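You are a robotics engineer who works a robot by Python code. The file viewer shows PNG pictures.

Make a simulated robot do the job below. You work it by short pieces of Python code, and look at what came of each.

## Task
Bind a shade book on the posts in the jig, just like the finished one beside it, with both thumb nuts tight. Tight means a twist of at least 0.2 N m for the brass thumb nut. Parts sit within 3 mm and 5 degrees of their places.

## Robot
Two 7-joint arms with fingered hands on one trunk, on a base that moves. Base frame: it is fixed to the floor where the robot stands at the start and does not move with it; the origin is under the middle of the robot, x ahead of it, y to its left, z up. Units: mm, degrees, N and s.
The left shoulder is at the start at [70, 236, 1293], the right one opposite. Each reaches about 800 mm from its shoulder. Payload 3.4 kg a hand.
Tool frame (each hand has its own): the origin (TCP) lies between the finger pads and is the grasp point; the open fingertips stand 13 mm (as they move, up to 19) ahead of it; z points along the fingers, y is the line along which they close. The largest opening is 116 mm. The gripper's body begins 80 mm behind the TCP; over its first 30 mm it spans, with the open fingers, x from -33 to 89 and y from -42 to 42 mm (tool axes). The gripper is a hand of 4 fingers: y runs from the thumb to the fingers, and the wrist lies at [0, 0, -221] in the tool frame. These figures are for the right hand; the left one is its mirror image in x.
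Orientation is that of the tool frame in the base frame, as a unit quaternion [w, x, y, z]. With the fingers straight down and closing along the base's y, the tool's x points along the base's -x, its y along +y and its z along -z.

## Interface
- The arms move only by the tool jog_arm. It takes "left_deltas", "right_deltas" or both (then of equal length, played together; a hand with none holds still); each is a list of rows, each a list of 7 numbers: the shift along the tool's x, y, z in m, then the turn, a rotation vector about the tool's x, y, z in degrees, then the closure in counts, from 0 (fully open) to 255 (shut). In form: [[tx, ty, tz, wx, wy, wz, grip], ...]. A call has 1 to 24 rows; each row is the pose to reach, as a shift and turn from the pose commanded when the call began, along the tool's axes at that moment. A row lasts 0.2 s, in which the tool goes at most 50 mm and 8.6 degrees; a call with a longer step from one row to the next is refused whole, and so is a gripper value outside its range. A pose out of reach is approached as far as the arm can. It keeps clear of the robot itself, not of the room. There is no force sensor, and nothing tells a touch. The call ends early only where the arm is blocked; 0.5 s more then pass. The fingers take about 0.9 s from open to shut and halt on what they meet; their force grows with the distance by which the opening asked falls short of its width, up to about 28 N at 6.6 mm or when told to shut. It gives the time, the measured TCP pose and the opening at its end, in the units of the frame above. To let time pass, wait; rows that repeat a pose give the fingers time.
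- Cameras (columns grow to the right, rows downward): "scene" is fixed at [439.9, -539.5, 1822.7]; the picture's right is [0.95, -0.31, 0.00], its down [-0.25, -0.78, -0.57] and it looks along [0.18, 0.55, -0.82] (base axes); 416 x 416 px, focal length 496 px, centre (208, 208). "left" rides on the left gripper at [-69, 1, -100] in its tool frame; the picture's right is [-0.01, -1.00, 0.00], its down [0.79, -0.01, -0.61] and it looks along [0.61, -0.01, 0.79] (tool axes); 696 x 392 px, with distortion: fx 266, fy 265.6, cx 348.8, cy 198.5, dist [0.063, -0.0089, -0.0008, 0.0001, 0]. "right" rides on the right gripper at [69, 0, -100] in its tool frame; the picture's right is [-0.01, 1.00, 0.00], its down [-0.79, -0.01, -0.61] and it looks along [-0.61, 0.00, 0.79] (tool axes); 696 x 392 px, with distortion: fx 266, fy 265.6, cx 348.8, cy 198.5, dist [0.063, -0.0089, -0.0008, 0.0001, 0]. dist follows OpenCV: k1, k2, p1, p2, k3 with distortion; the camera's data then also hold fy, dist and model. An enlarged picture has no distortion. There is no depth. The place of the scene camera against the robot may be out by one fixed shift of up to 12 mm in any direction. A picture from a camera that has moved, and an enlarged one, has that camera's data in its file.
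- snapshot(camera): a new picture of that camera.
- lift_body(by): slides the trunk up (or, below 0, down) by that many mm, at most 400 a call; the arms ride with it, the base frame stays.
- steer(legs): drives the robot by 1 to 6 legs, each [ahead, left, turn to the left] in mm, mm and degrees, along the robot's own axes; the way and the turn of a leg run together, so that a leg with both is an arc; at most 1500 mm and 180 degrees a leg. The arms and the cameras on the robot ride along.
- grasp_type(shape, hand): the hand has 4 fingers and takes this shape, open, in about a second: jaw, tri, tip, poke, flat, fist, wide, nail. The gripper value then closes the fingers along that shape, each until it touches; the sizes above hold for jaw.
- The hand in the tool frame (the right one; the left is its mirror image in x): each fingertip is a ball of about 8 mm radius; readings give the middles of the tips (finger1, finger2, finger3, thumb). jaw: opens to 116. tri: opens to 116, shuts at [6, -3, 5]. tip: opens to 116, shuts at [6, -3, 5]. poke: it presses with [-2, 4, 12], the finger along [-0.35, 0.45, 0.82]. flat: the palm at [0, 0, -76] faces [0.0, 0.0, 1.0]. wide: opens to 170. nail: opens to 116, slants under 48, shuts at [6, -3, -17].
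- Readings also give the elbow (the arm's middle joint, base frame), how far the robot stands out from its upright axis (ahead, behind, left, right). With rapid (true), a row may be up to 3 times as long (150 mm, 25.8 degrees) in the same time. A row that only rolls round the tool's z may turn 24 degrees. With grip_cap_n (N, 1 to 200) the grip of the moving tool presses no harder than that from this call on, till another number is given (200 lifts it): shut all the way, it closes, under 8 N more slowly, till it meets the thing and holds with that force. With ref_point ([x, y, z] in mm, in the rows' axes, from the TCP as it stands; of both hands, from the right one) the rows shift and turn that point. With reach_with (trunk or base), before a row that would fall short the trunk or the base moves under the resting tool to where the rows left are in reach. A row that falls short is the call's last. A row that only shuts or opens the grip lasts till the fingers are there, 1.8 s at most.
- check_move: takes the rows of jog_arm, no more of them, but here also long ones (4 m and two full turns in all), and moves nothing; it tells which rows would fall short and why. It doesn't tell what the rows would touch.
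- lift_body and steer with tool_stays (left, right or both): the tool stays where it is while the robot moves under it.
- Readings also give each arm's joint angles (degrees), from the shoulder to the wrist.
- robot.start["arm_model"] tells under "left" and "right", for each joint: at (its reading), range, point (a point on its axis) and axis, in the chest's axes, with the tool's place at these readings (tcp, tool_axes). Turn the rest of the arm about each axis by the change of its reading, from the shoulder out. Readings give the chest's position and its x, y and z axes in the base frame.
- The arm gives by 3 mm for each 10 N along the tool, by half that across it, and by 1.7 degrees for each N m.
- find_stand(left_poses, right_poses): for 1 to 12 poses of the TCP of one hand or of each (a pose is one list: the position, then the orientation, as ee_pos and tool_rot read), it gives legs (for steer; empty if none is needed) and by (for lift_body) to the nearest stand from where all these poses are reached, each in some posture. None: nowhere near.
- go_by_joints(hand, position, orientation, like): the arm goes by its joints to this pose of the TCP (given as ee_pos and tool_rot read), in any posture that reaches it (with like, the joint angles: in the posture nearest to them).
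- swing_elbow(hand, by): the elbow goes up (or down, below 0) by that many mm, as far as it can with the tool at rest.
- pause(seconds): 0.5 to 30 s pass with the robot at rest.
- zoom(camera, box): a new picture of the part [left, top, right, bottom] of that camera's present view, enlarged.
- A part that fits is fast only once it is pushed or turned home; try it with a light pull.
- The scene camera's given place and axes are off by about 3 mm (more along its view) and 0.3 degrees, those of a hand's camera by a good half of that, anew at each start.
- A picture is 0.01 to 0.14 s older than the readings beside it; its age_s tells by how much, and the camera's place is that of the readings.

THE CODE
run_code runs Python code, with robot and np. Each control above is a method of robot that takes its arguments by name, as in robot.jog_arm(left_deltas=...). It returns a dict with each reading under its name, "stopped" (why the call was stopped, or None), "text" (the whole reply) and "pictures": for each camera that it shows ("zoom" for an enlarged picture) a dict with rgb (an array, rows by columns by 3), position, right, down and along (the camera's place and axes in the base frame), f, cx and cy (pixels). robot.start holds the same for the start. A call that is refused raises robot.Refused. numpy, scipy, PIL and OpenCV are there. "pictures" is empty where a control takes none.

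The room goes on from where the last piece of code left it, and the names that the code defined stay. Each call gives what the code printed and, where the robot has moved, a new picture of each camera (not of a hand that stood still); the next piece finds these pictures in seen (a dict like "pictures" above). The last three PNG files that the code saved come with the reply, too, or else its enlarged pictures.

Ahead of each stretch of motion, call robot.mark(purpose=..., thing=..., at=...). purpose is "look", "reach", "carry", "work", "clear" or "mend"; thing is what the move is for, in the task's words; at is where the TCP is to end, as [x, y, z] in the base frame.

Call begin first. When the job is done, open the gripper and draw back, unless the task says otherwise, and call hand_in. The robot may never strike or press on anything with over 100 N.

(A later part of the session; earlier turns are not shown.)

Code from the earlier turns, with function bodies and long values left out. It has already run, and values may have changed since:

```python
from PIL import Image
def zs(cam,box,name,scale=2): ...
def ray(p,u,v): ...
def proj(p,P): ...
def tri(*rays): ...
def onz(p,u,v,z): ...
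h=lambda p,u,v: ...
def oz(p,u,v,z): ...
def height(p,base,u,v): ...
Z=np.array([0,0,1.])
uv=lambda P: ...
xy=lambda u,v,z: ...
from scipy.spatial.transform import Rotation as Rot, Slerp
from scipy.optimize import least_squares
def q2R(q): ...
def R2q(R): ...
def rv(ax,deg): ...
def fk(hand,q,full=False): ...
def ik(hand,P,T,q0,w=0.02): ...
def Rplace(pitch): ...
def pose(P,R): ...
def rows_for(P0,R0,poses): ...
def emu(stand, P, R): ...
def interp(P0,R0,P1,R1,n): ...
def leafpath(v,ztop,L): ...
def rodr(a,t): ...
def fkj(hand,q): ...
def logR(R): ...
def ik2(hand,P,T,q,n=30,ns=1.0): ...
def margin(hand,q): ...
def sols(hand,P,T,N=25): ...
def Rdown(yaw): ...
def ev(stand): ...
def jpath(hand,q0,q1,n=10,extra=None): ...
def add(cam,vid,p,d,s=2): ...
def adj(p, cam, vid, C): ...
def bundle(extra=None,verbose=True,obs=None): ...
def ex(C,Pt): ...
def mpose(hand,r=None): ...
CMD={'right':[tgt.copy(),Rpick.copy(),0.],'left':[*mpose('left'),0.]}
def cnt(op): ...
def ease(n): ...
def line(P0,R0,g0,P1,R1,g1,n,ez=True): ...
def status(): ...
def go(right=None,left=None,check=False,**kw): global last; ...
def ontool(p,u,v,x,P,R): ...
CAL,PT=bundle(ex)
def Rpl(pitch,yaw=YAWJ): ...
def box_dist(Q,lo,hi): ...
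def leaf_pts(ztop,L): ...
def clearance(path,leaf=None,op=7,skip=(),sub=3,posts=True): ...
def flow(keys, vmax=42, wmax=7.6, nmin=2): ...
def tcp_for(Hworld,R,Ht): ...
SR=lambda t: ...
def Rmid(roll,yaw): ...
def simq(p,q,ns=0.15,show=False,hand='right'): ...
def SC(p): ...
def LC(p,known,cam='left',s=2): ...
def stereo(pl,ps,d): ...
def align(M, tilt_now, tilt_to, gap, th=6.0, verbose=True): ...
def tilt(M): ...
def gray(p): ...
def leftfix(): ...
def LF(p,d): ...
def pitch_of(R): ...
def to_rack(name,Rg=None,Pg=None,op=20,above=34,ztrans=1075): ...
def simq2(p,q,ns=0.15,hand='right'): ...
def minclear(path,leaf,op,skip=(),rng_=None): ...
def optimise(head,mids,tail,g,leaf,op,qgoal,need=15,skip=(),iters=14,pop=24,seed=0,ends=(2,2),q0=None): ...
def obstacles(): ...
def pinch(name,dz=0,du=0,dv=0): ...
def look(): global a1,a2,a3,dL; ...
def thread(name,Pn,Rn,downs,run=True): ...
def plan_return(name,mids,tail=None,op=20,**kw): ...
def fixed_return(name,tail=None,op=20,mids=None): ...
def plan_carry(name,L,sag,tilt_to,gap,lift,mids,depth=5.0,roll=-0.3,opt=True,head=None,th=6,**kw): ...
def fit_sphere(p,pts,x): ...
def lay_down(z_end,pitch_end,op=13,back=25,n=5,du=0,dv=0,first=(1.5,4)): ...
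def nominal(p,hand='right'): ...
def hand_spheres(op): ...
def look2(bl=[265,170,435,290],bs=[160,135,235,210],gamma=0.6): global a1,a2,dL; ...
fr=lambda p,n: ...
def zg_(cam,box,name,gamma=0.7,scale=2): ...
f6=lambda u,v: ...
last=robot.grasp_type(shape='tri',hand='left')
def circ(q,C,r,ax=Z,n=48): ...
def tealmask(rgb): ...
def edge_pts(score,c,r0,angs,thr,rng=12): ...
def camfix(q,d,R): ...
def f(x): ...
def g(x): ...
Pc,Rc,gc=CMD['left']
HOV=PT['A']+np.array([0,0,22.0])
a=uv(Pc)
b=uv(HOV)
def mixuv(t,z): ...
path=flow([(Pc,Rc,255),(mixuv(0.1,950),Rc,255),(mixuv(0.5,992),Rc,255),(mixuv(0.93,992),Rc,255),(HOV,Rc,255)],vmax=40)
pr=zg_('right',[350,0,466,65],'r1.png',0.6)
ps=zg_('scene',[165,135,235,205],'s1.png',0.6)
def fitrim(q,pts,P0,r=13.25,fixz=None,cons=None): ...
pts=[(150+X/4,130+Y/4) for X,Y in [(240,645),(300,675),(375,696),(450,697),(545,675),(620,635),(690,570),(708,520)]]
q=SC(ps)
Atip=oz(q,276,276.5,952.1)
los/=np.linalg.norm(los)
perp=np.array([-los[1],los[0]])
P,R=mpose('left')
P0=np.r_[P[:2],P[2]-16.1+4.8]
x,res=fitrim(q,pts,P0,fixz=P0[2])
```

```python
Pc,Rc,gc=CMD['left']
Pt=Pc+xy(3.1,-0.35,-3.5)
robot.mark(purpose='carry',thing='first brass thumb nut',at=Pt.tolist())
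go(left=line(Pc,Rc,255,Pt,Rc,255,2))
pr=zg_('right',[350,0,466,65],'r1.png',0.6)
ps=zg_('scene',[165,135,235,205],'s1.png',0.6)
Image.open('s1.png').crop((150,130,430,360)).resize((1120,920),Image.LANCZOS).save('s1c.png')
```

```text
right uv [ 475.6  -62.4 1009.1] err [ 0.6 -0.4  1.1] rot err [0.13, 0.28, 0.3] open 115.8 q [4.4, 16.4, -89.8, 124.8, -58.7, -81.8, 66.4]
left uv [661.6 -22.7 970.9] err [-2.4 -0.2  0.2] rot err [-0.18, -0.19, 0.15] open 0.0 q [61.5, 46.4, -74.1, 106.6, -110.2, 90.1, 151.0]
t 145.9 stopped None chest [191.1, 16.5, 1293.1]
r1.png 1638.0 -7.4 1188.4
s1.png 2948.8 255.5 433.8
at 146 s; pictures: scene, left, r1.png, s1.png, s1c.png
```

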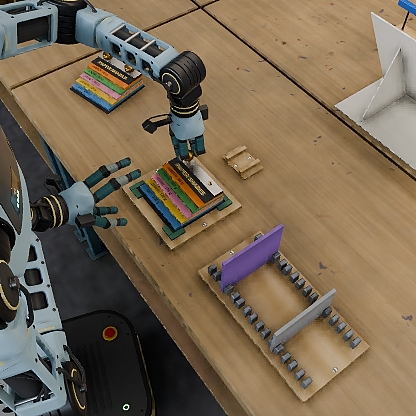

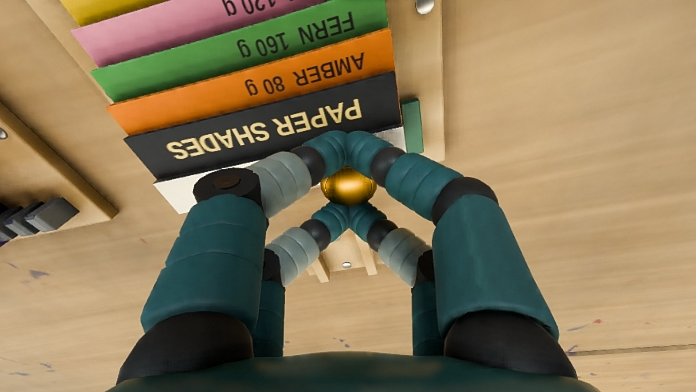

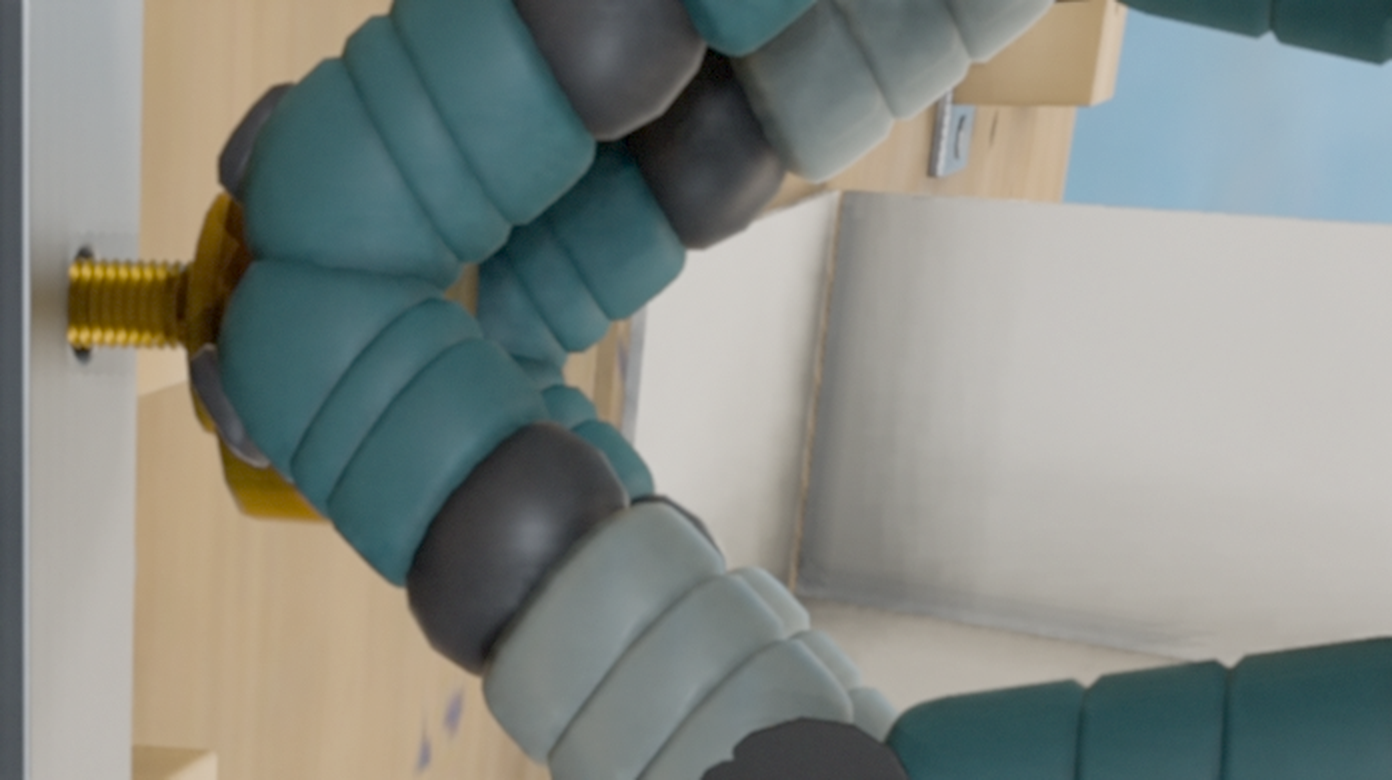

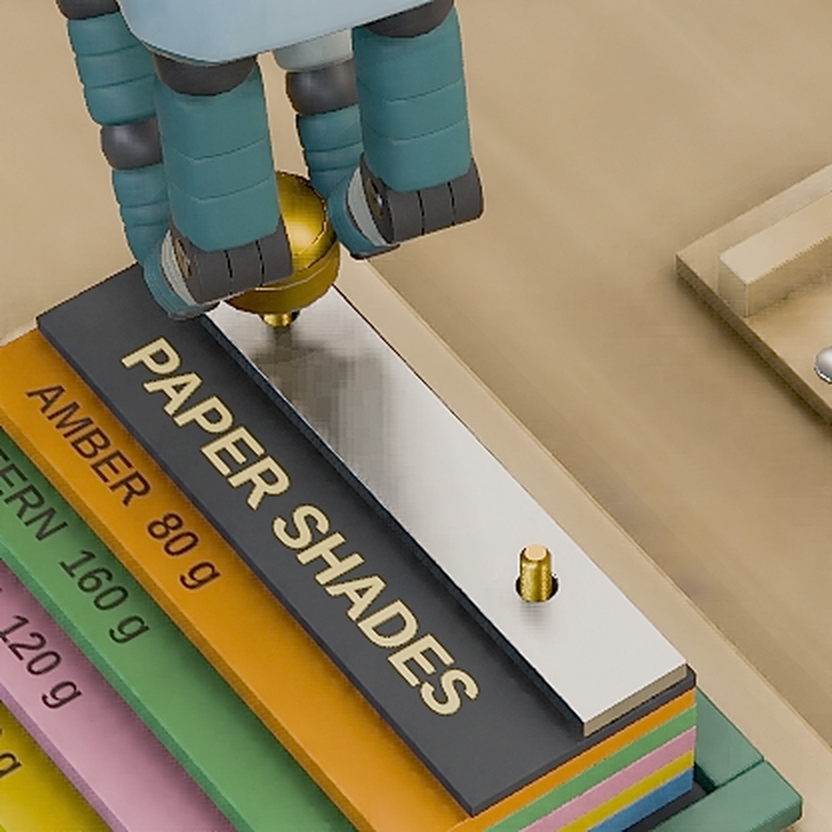

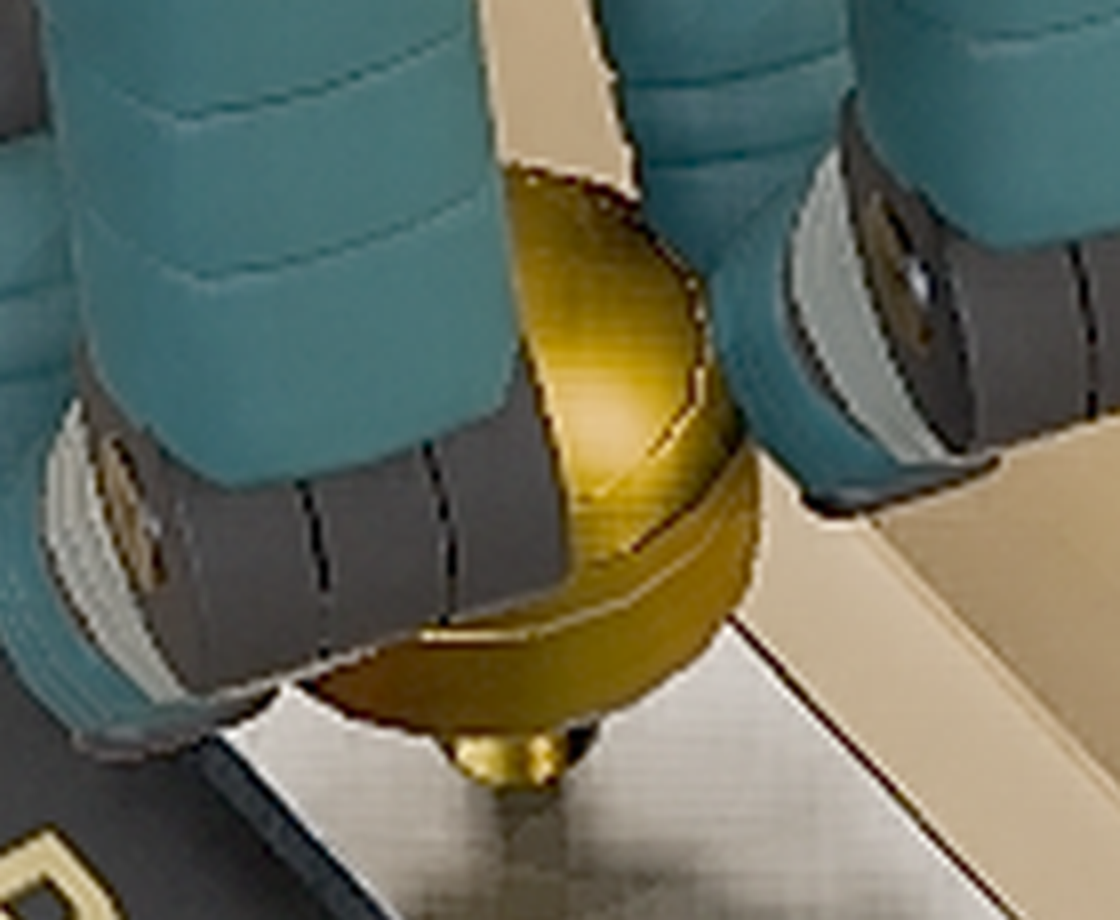

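```python
Pc,Rc,gc=CMD['left']
P1=Pc+xy(0.8,0.35,-1.2);Pt=Pc+xy(0.8,0.35,-5.5)
robot.mark(purpose='carry',thing='first brass thumb nut',at=Pt.tolist())
go(left=[(P1,Rc,255)]+line(P1,Rc,255,Pt,Rc,255,3))
print(last['left_fingertips'])
pr=zg_('right',[350,0,466,65],'r1.png',0.6)
ps=zg_('scene',[165,135,235,205],'s1.png',0.6)
Image.open('s1.png').crop((150,130,430,360)).resize((1120,920),Image.LANCZOS).save('s1c.png')
pl=zs('left',[288,130,408,250],'l2.png')
```

```text
right uv [ 475.6  -62.4 1009. ] err [ 0.6 -0.4  1. ] rot err [0.13, 0.28, 0.3] open 115.8 q [4.4, 16.4, -89.8, 124.8, -58.7, -81.8, 66.4]
left uv [663.2 -22.2 965.3] err [-1.6 -0.   0.1] rot err [-0.18, -0.19, 0.15] open 0.0 q [61.1, 46.2, -74.4, 106.0, -110.6, 89.6, 150.7]
t 147.3 stopped None chest [191.1, 16.5, 1293.1]
[[-19.3, 4.9, 4.6], [19.0, 3.8, 4.5], [18.8, -5.3, 4.1], [-18.8, -3.6, 2.7]]
r1.png 1638.0 -7.4 1188.4
s1.png 2948.8 255.5 433.8
l2.png (390, 696, 3) {'f': 865.2, 'cx': 350.5, 'cy': 222.1}
at 147 s; pictures: scene, left, s1.png, s1c.png, l2.png
```

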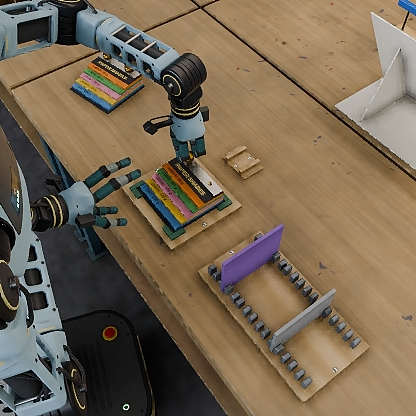

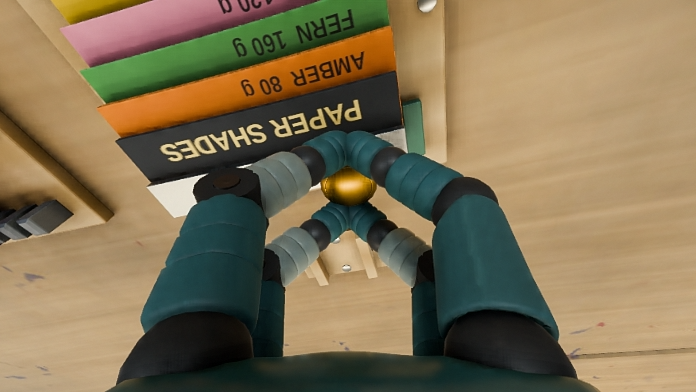

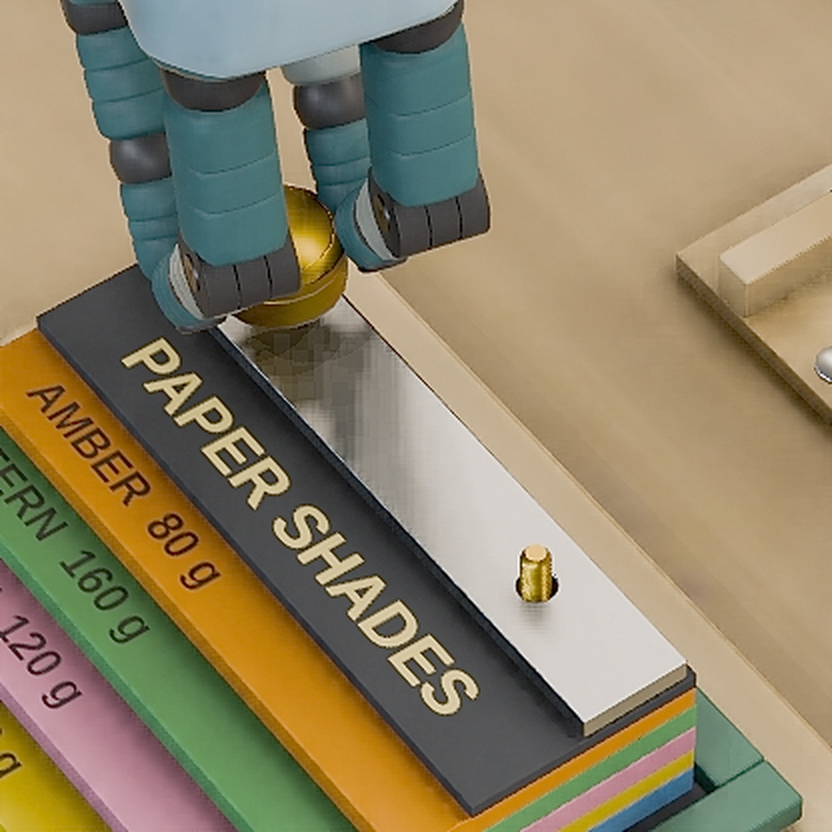

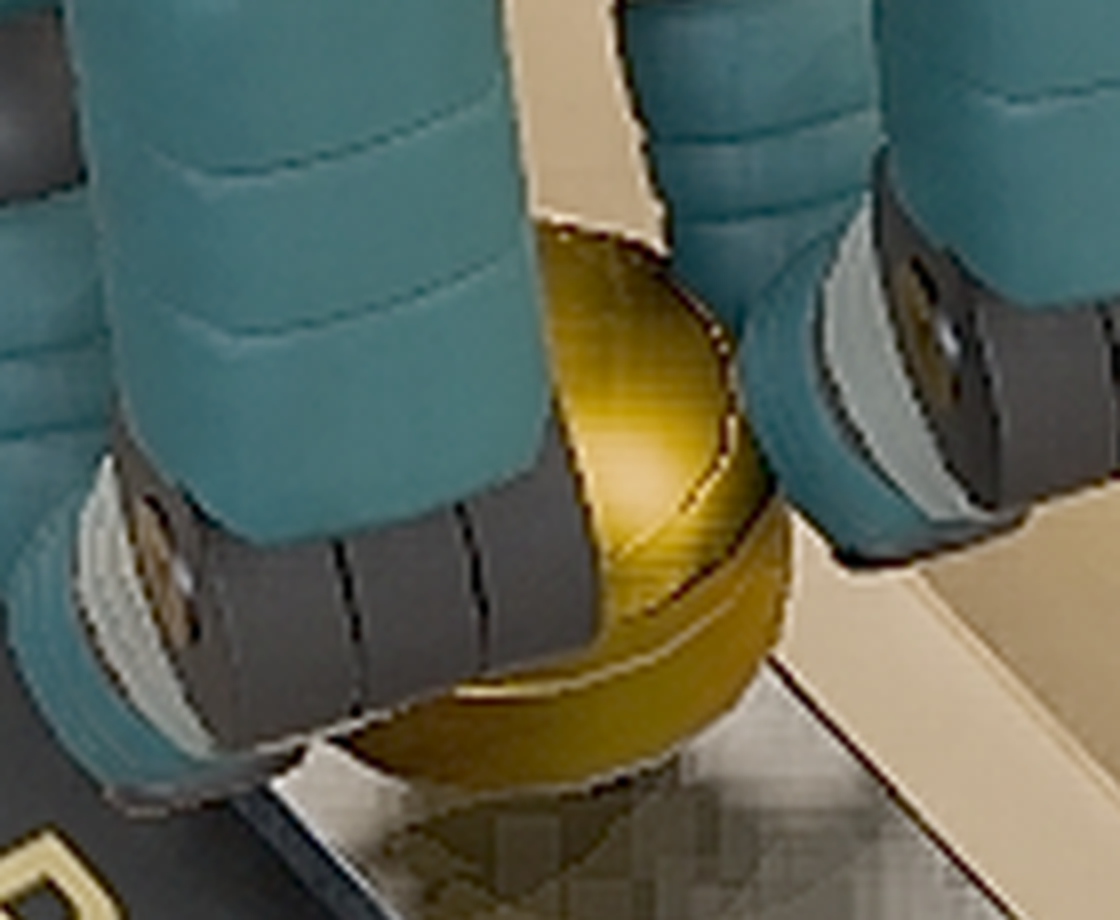

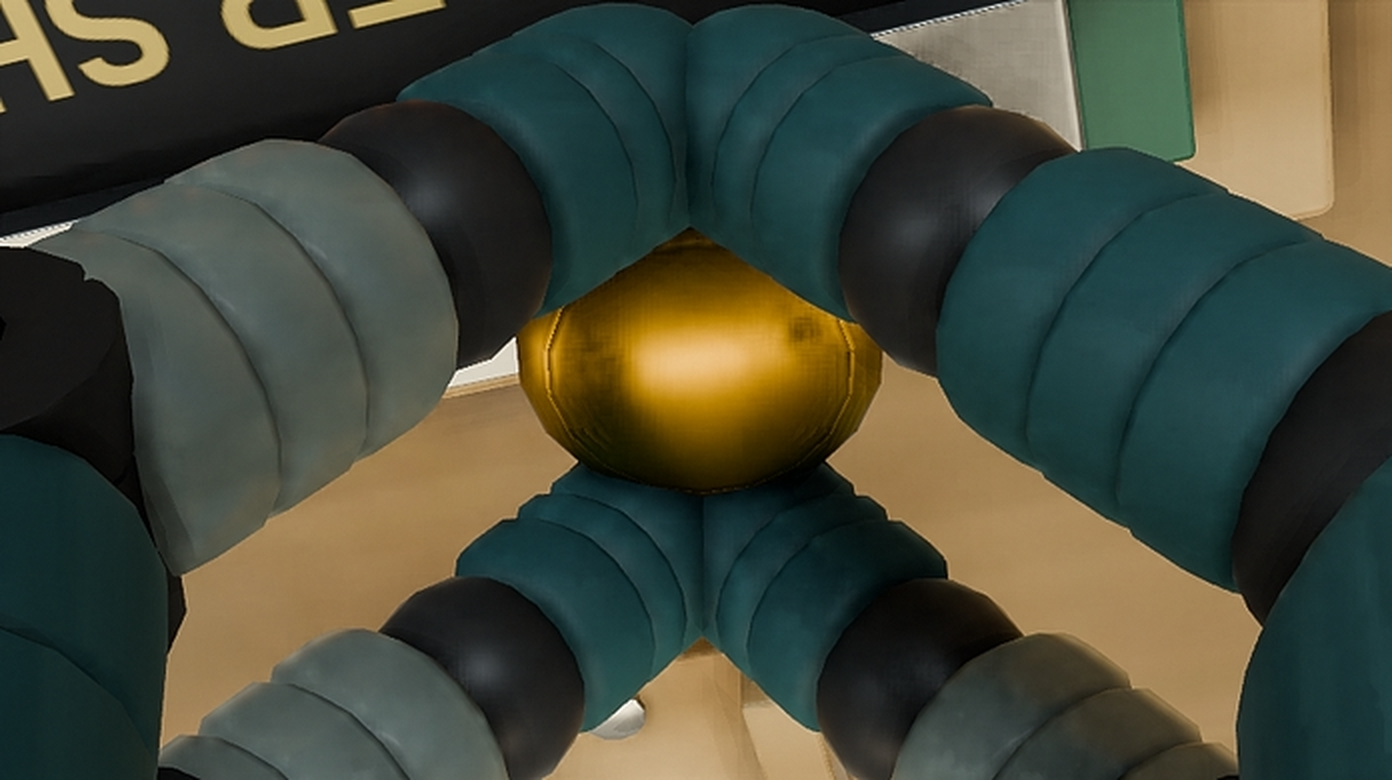

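View /tmp/r1.png

```text
The path /tmp/r1.png does not exist. Please provide a valid path.
```

```python
import os;print(os.getcwd())
pr=zg_('right',[350,0,466,65],'r1.png',0.6)
```

```text
/workdir/runs/start0
r1.png 1638.0 -7.4 1188.4
at 147 s; pictures: r1.png
```

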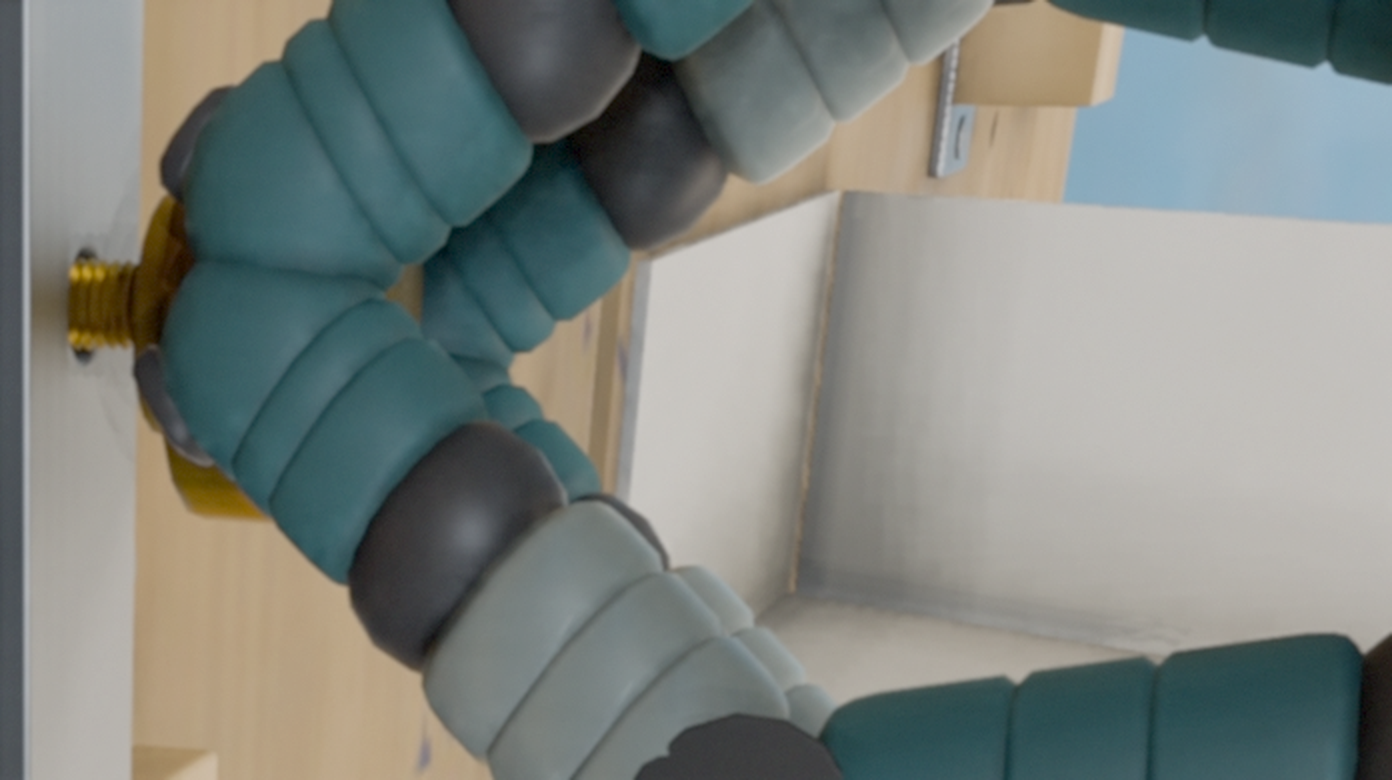

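```python
Pc,Rc,gc=CMD['left']
Pt=Pc+xy(-0.3,0.1,-4.5)
robot.mark(purpose='carry',thing='first brass thumb nut',at=Pt.tolist())
go(left=line(Pc,Rc,255,Pt,Rc,255,3))
print(last['left_fingertips'])
pl=zs('left',[288,130,408,250],'l2.png')
pr=zg_('right',[340,0,456,65],'r1.png',0.6)
```

```text
right uv [ 474.3  -62.5 1008.3] err [-0.7 -0.5  0.3] rot err [0.13, 0.28, 0.3] open 115.8 q [4.4, 16.4, -89.8, 124.8, -58.6, -81.8, 66.5]
left uv [662.8 -22.7 962.1] err [-1.6 -0.6  1.4] rot err [-0.18, -0.19, 0.15] open 0.0 q [60.8, 46.1, -74.6, 105.6, -111.0, 89.1, 150.5]
t 148.2 stopped None chest [189.3, 16.2, 1293.5]
[[-19.3, 4.9, 4.6], [19.0, 3.8, 4.5], [18.8, -5.3, 4.1], [-18.8, -3.6, 2.7]]
l2.png (390, 696, 3) {'f': 865.2, 'cx': 350.5, 'cy': 222.1}
r1.png 1633.4 53.4 1185.8
at 148 s; pictures: scene, left, l2.png, r1.png
```

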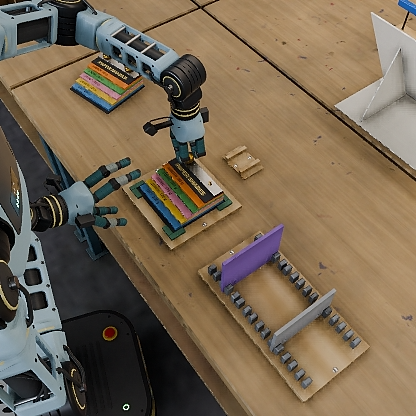

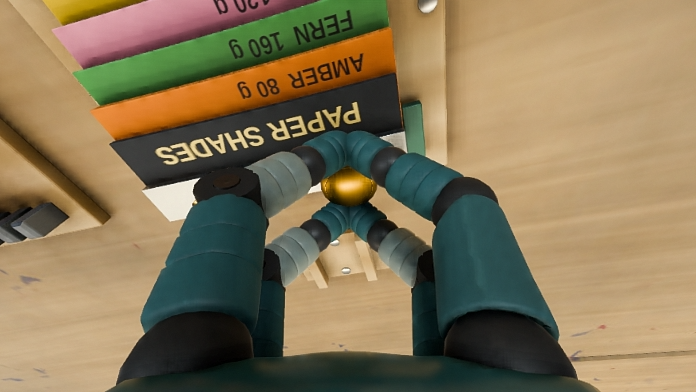

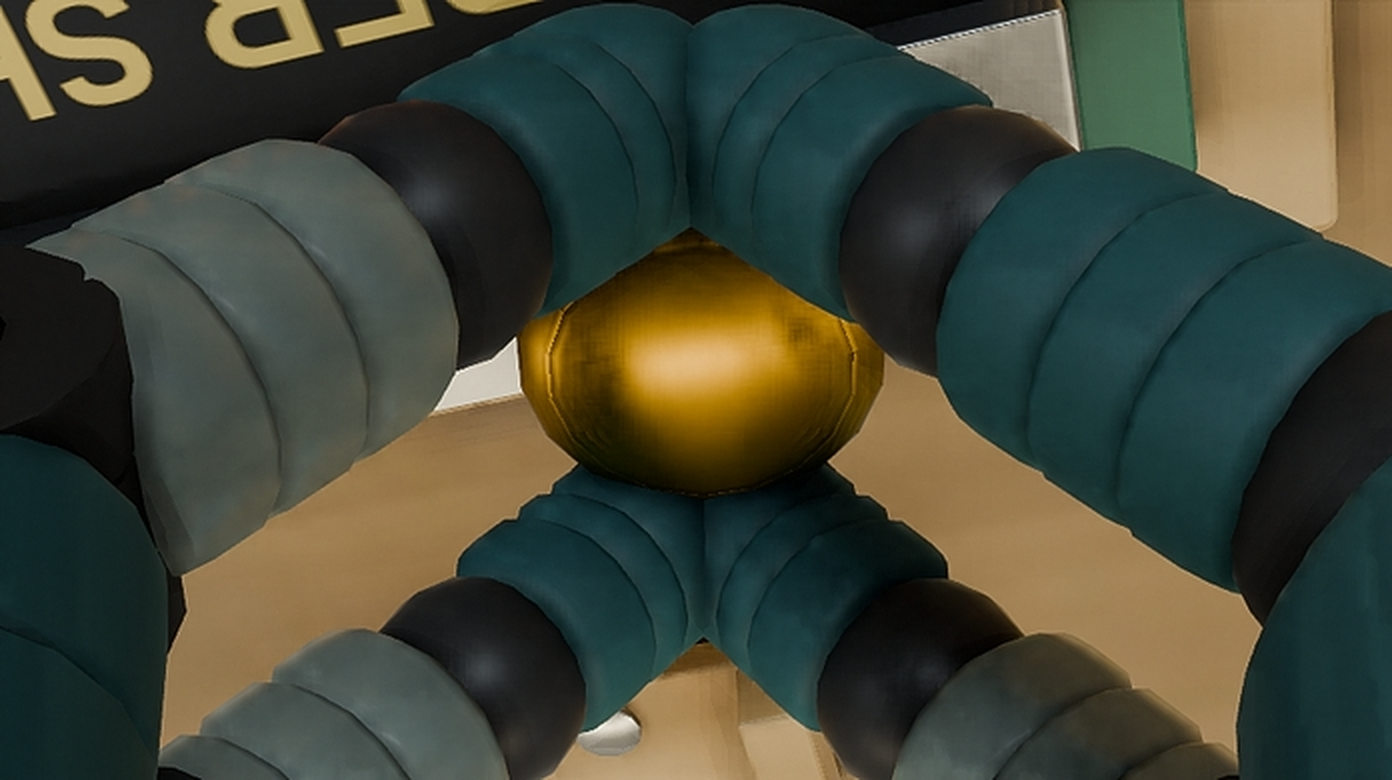

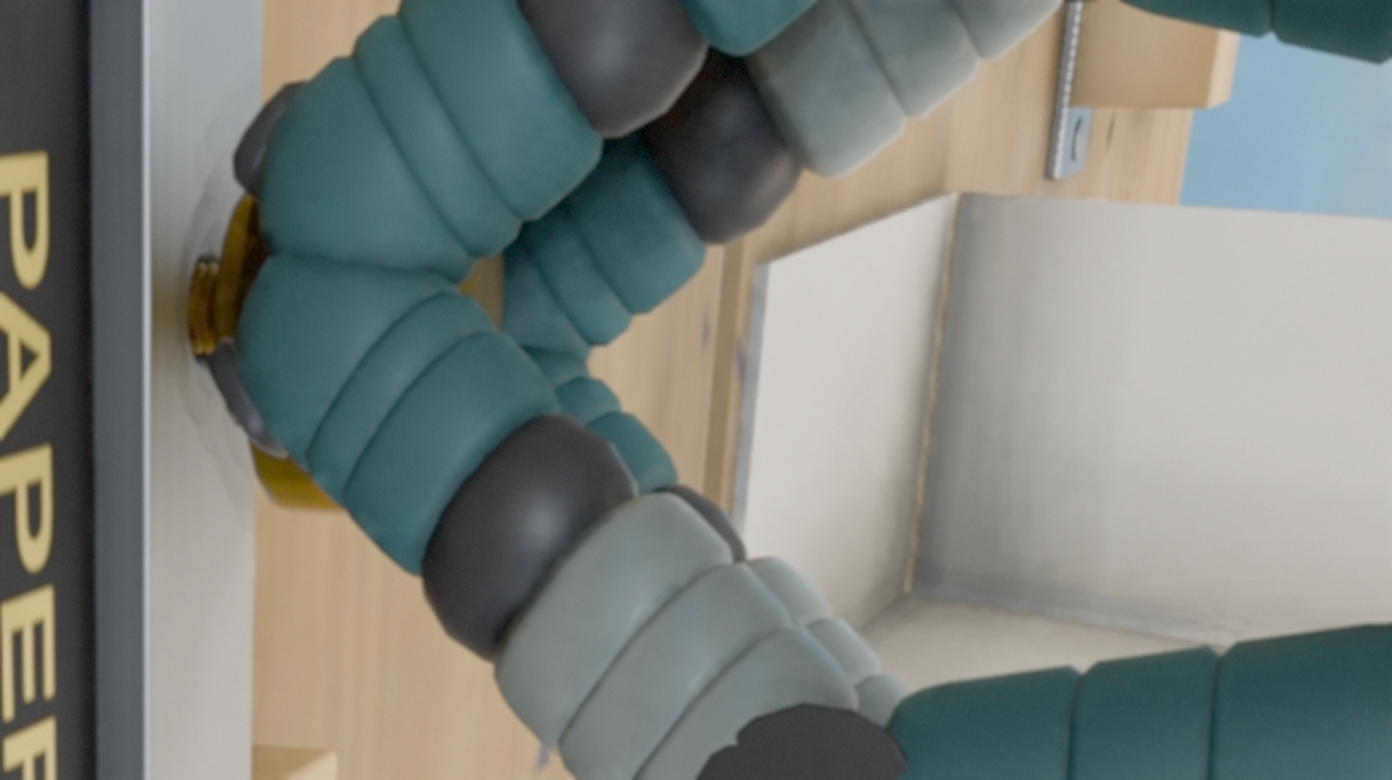

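```python
def rollrows(deg,step=24,first=0.5,lastw=0.45):
    n=int(np.ceil(abs(deg)/step+2-first-lastw));w=np.ones(n);w[0]=first;w[-1]=lastw
    return np.cumsum(w)/w.sum()*deg
def jogl(rows,**kw):
    global last
    rows=[[float(x) for x in r] for r in rows]
    last=robot.jog_arm(left_deltas=rows,**kw)
    r=np.array(rows[-1]);P,R,g=CMD['left']
    CMD['left']=[P+R@r[:3]*1000,R@Rot.from_rotvec(np.radians(r[3:6])).as_matrix(),r[6]]
    if last['stopped']: print('STOPPED',last['text'])
    status();print(last['left_fingertips'])
robot.mark(purpose='work',thing='first brass thumb nut',at=(CMD['left'][0]-Z).tolist())
ang=rollrows(310);print(ang)
try:
    jogl([[0,0,0.0008*a/310,0,0,a,255] for a in ang])
except robot.Refused as e:
    print('refused',e)
    jogl([[0,0,0,0,0,a,255] for a in ang])
pl=zs('left',[288,130,408,250],'l2.png')
pr=zg_('right',[340,0,456,65],'r1.png',0.6)
```

```text
[ 12.   35.9  59.8  83.8 107.7 131.7 155.6 179.5 203.5 227.4 251.4 275.3 299.2 310. ]
right uv [ 475.5  -62.3 1008. ] err [ 0.5 -0.3  0. ] rot err [0.13, 0.28, 0.3] open 115.8 q [4.4, 16.3, -89.8, 125.1, -58.6, -82.0, 66.1]
left uv [663.4 -22.2 962.5] err [-1.1 -0.2  2.6] rot err [-0.1, -0.13, -0.17] open 0.0 q [78.9, 47.2, -95.8, 105.8, -101.5, 78.6, -156.4]
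t 151.6 stopped None chest [190.6, 16.1, 1291.3]
[[-19.3, 4.9, 4.6], [19.0, 3.8, 4.5], [18.8, -5.3, 4.1], [-18.8, -3.6, 2.7]]
l2.png (390, 696, 3) {'f': 865.2, 'cx': 350.5, 'cy': 222.1}
r1.png 1633.4 53.4 1185.8
at 152 s; pictures: scene, left, l2.png, r1.png
```

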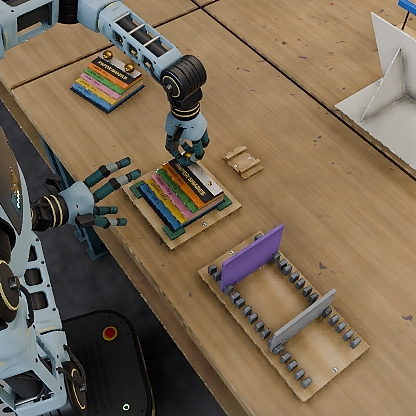

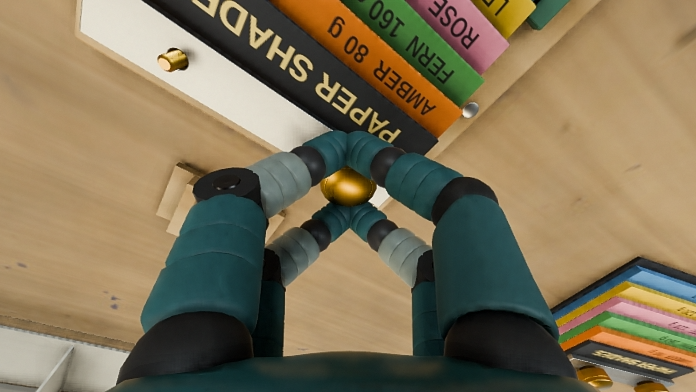

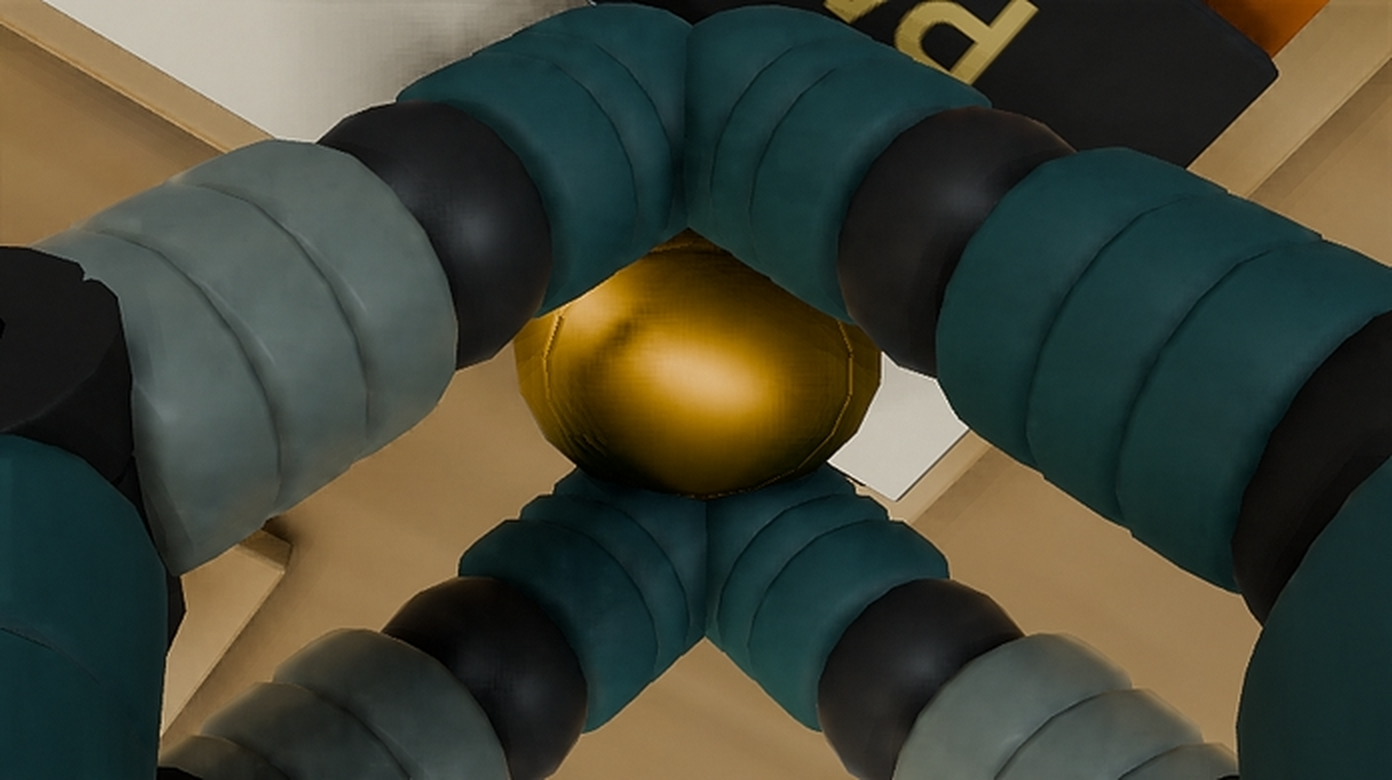

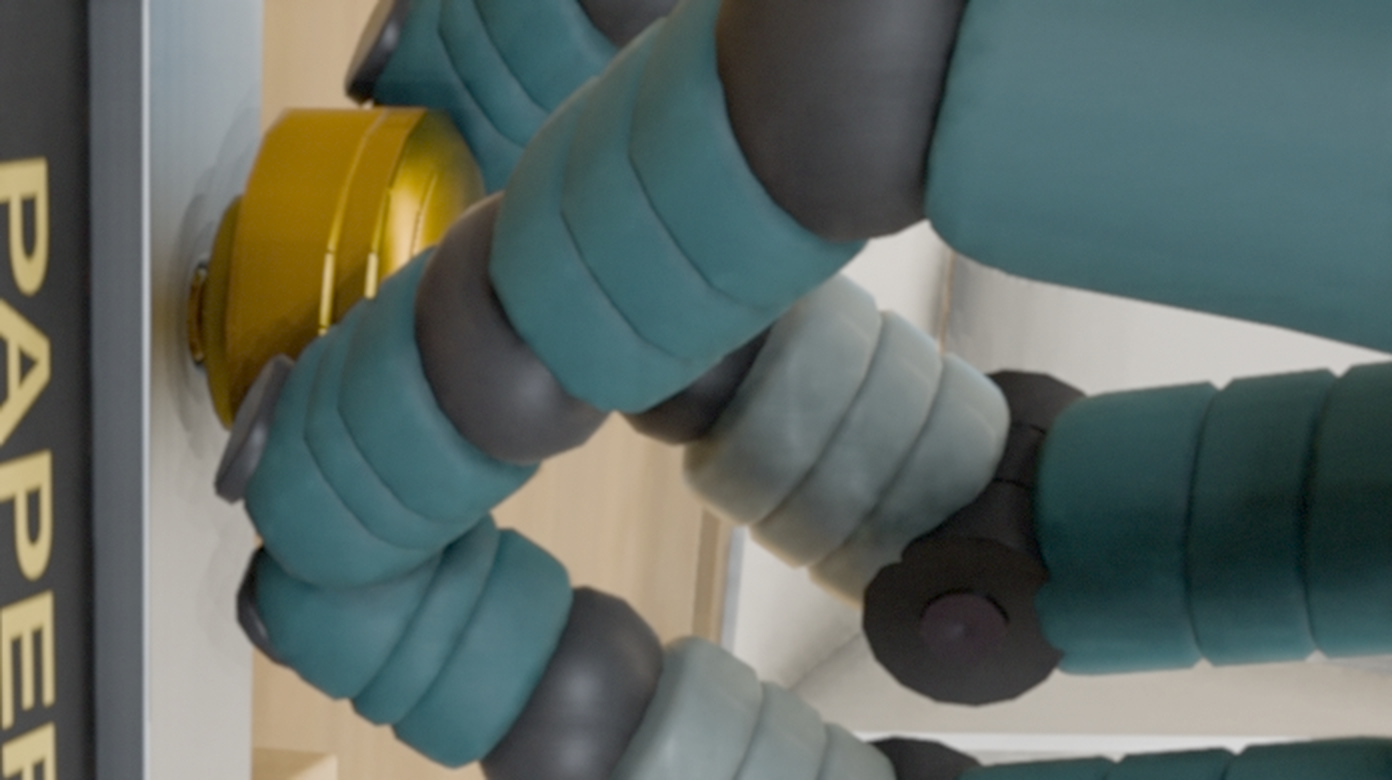

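```python
def rewind(deg,up=0.0,op=16,dxy=(0,0)):
    P,R,g=CMD['left'];s=R.T@xy(dxy[0],dxy[1],up)/1000
    ang=rollrows(-deg)
    rows=[[*s,0,0,0,cnt(op)]]+[[*s,0,0,a,cnt(op)] for a in ang]+[[*s,0,0,-deg,255]]
    jogl(rows)
def stroke(deg,down,**kw):
    jogl([[0,0,down/1000*a/deg,0,0,a,255] for a in rollrows(deg,**kw)])
robot.mark(purpose='work',thing='first brass thumb nut',at=CMD['left'][0].tolist())
rewind(310,up=1.2)
pl=zs('left',[288,130,408,250],'l1.png')
pr=zg_('right',[340,0,456,65],'r0.png',0.6)
```

```text
right uv [ 475.8  -62.9 1009. ] err [ 0.8 -0.9  1. ] rot err [0.13, 0.28, 0.3] open 115.8 q [4.4, 16.4, -89.8, 124.8, -58.7, -81.9, 66.4]
left uv [663.5 -22.6 962.9] err [-1.  -0.5  1.8] rot err [-0.07, -0.22, -0.19] open 0.0 q [61.2, 46.3, -75.1, 105.9, -110.8, 89.0, 150.6]
t 156.3 stopped None chest [192.4, 14.2, 1293.4]
[[-18.9, 4.3, 3.7], [19.4, 3.5, 2.7], [19.1, -2.6, 3.3], [-19.2, -2.0, 2.6]]
l1.png (390, 696, 3) {'f': 865.2, 'cx': 350.5, 'cy': 222.1}
r0.png 1633.4 53.4 1185.8
at 156 s; pictures: scene, left, l1.png, r0.png
```

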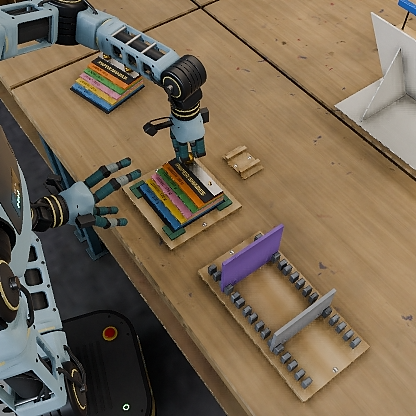

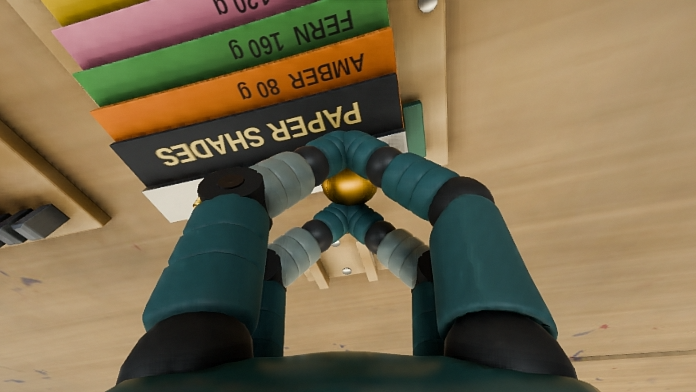

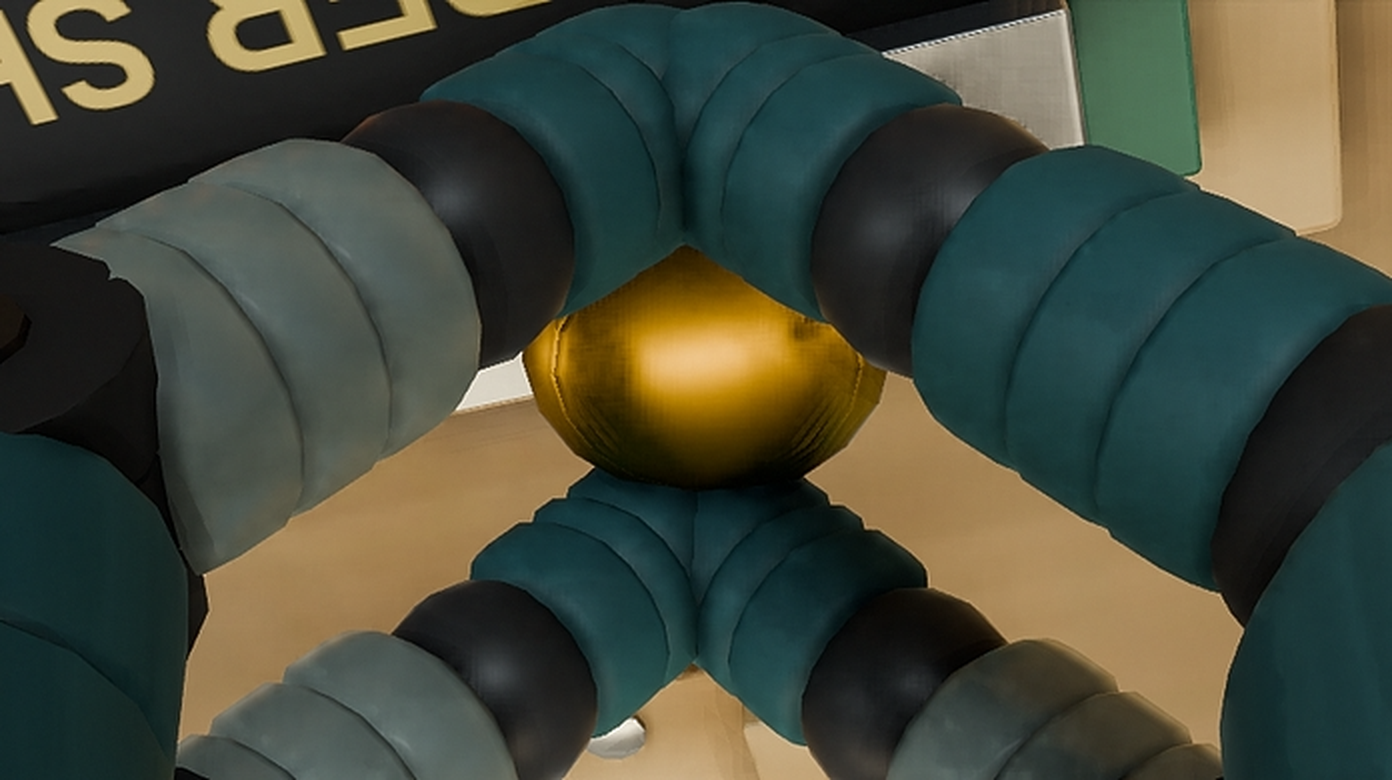

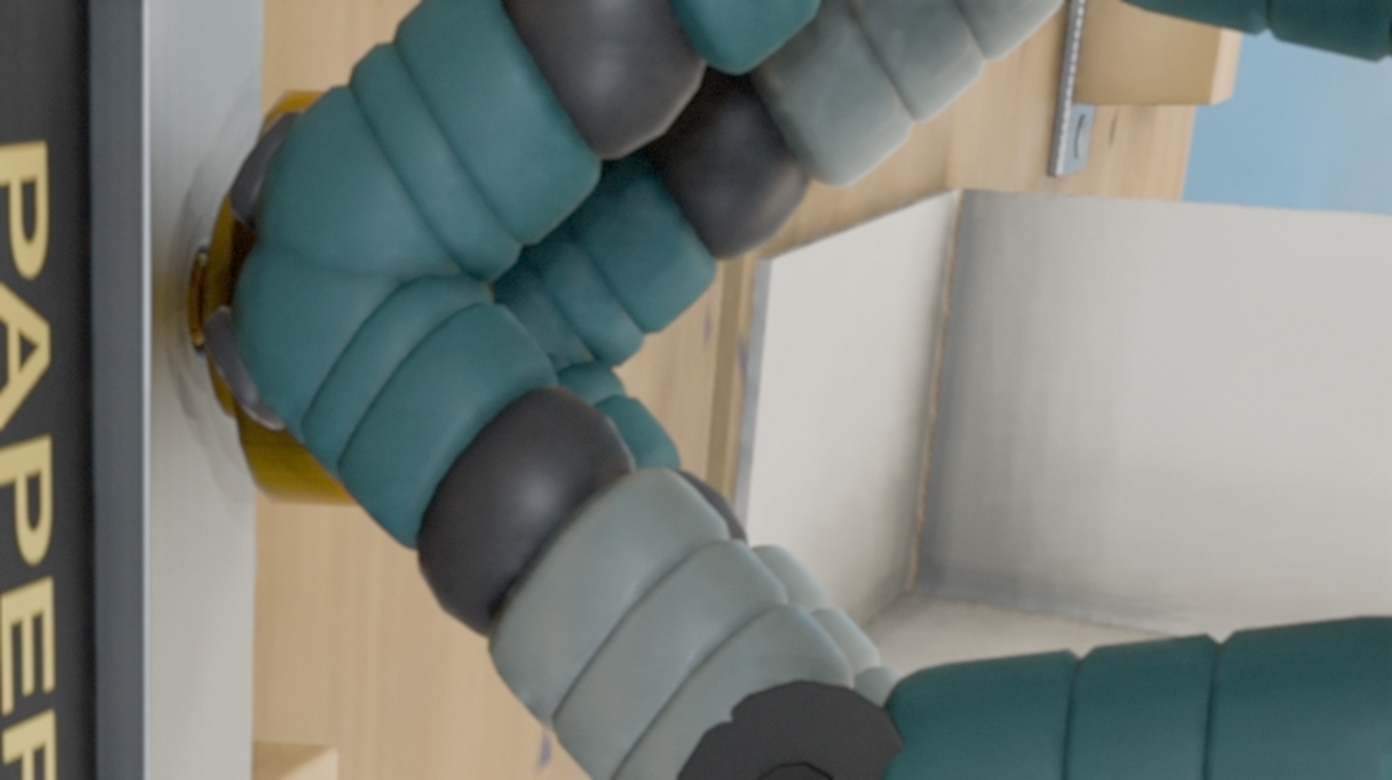

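```python
robot.mark(purpose='work',thing='first brass thumb nut',at=(CMD['left'][0]-Z).tolist())
stroke(310,1.0)
pl=zs('left',[288,130,408,250],'l2.png')
pr=zg_('right',[340,0,456,65],'r1.png',0.6)
```

```text
right uv [ 475.8  -62.7 1008.9] err [ 0.8 -0.7  0.9] rot err [0.13, 0.28, 0.3] open 115.8 q [4.3, 16.4, -89.8, 124.9, -58.7, -81.9, 66.3]
left uv [662.5 -21.6 961.4] err [-1.9  0.4  1.3] rot err [-0.19, -0.26, -0.06] open 0.0 q [77.9, 47.3, -95.0, 105.8, -102.1, 78.8, -156.5]
t 160.0 stopped None chest [192.5, 14.3, 1293.3]
[[-18.9, 4.3, 3.7], [19.4, 3.5, 2.7], [19.0, -3.2, 2.2], [-19.0, -0.7, 2.3]]
l2.png (390, 696, 3) {'f': 865.2, 'cx': 350.5, 'cy': 222.1}
r1.png 1633.4 53.4 1185.8
at 160 s; pictures: scene, left, l2.png, r1.png
```

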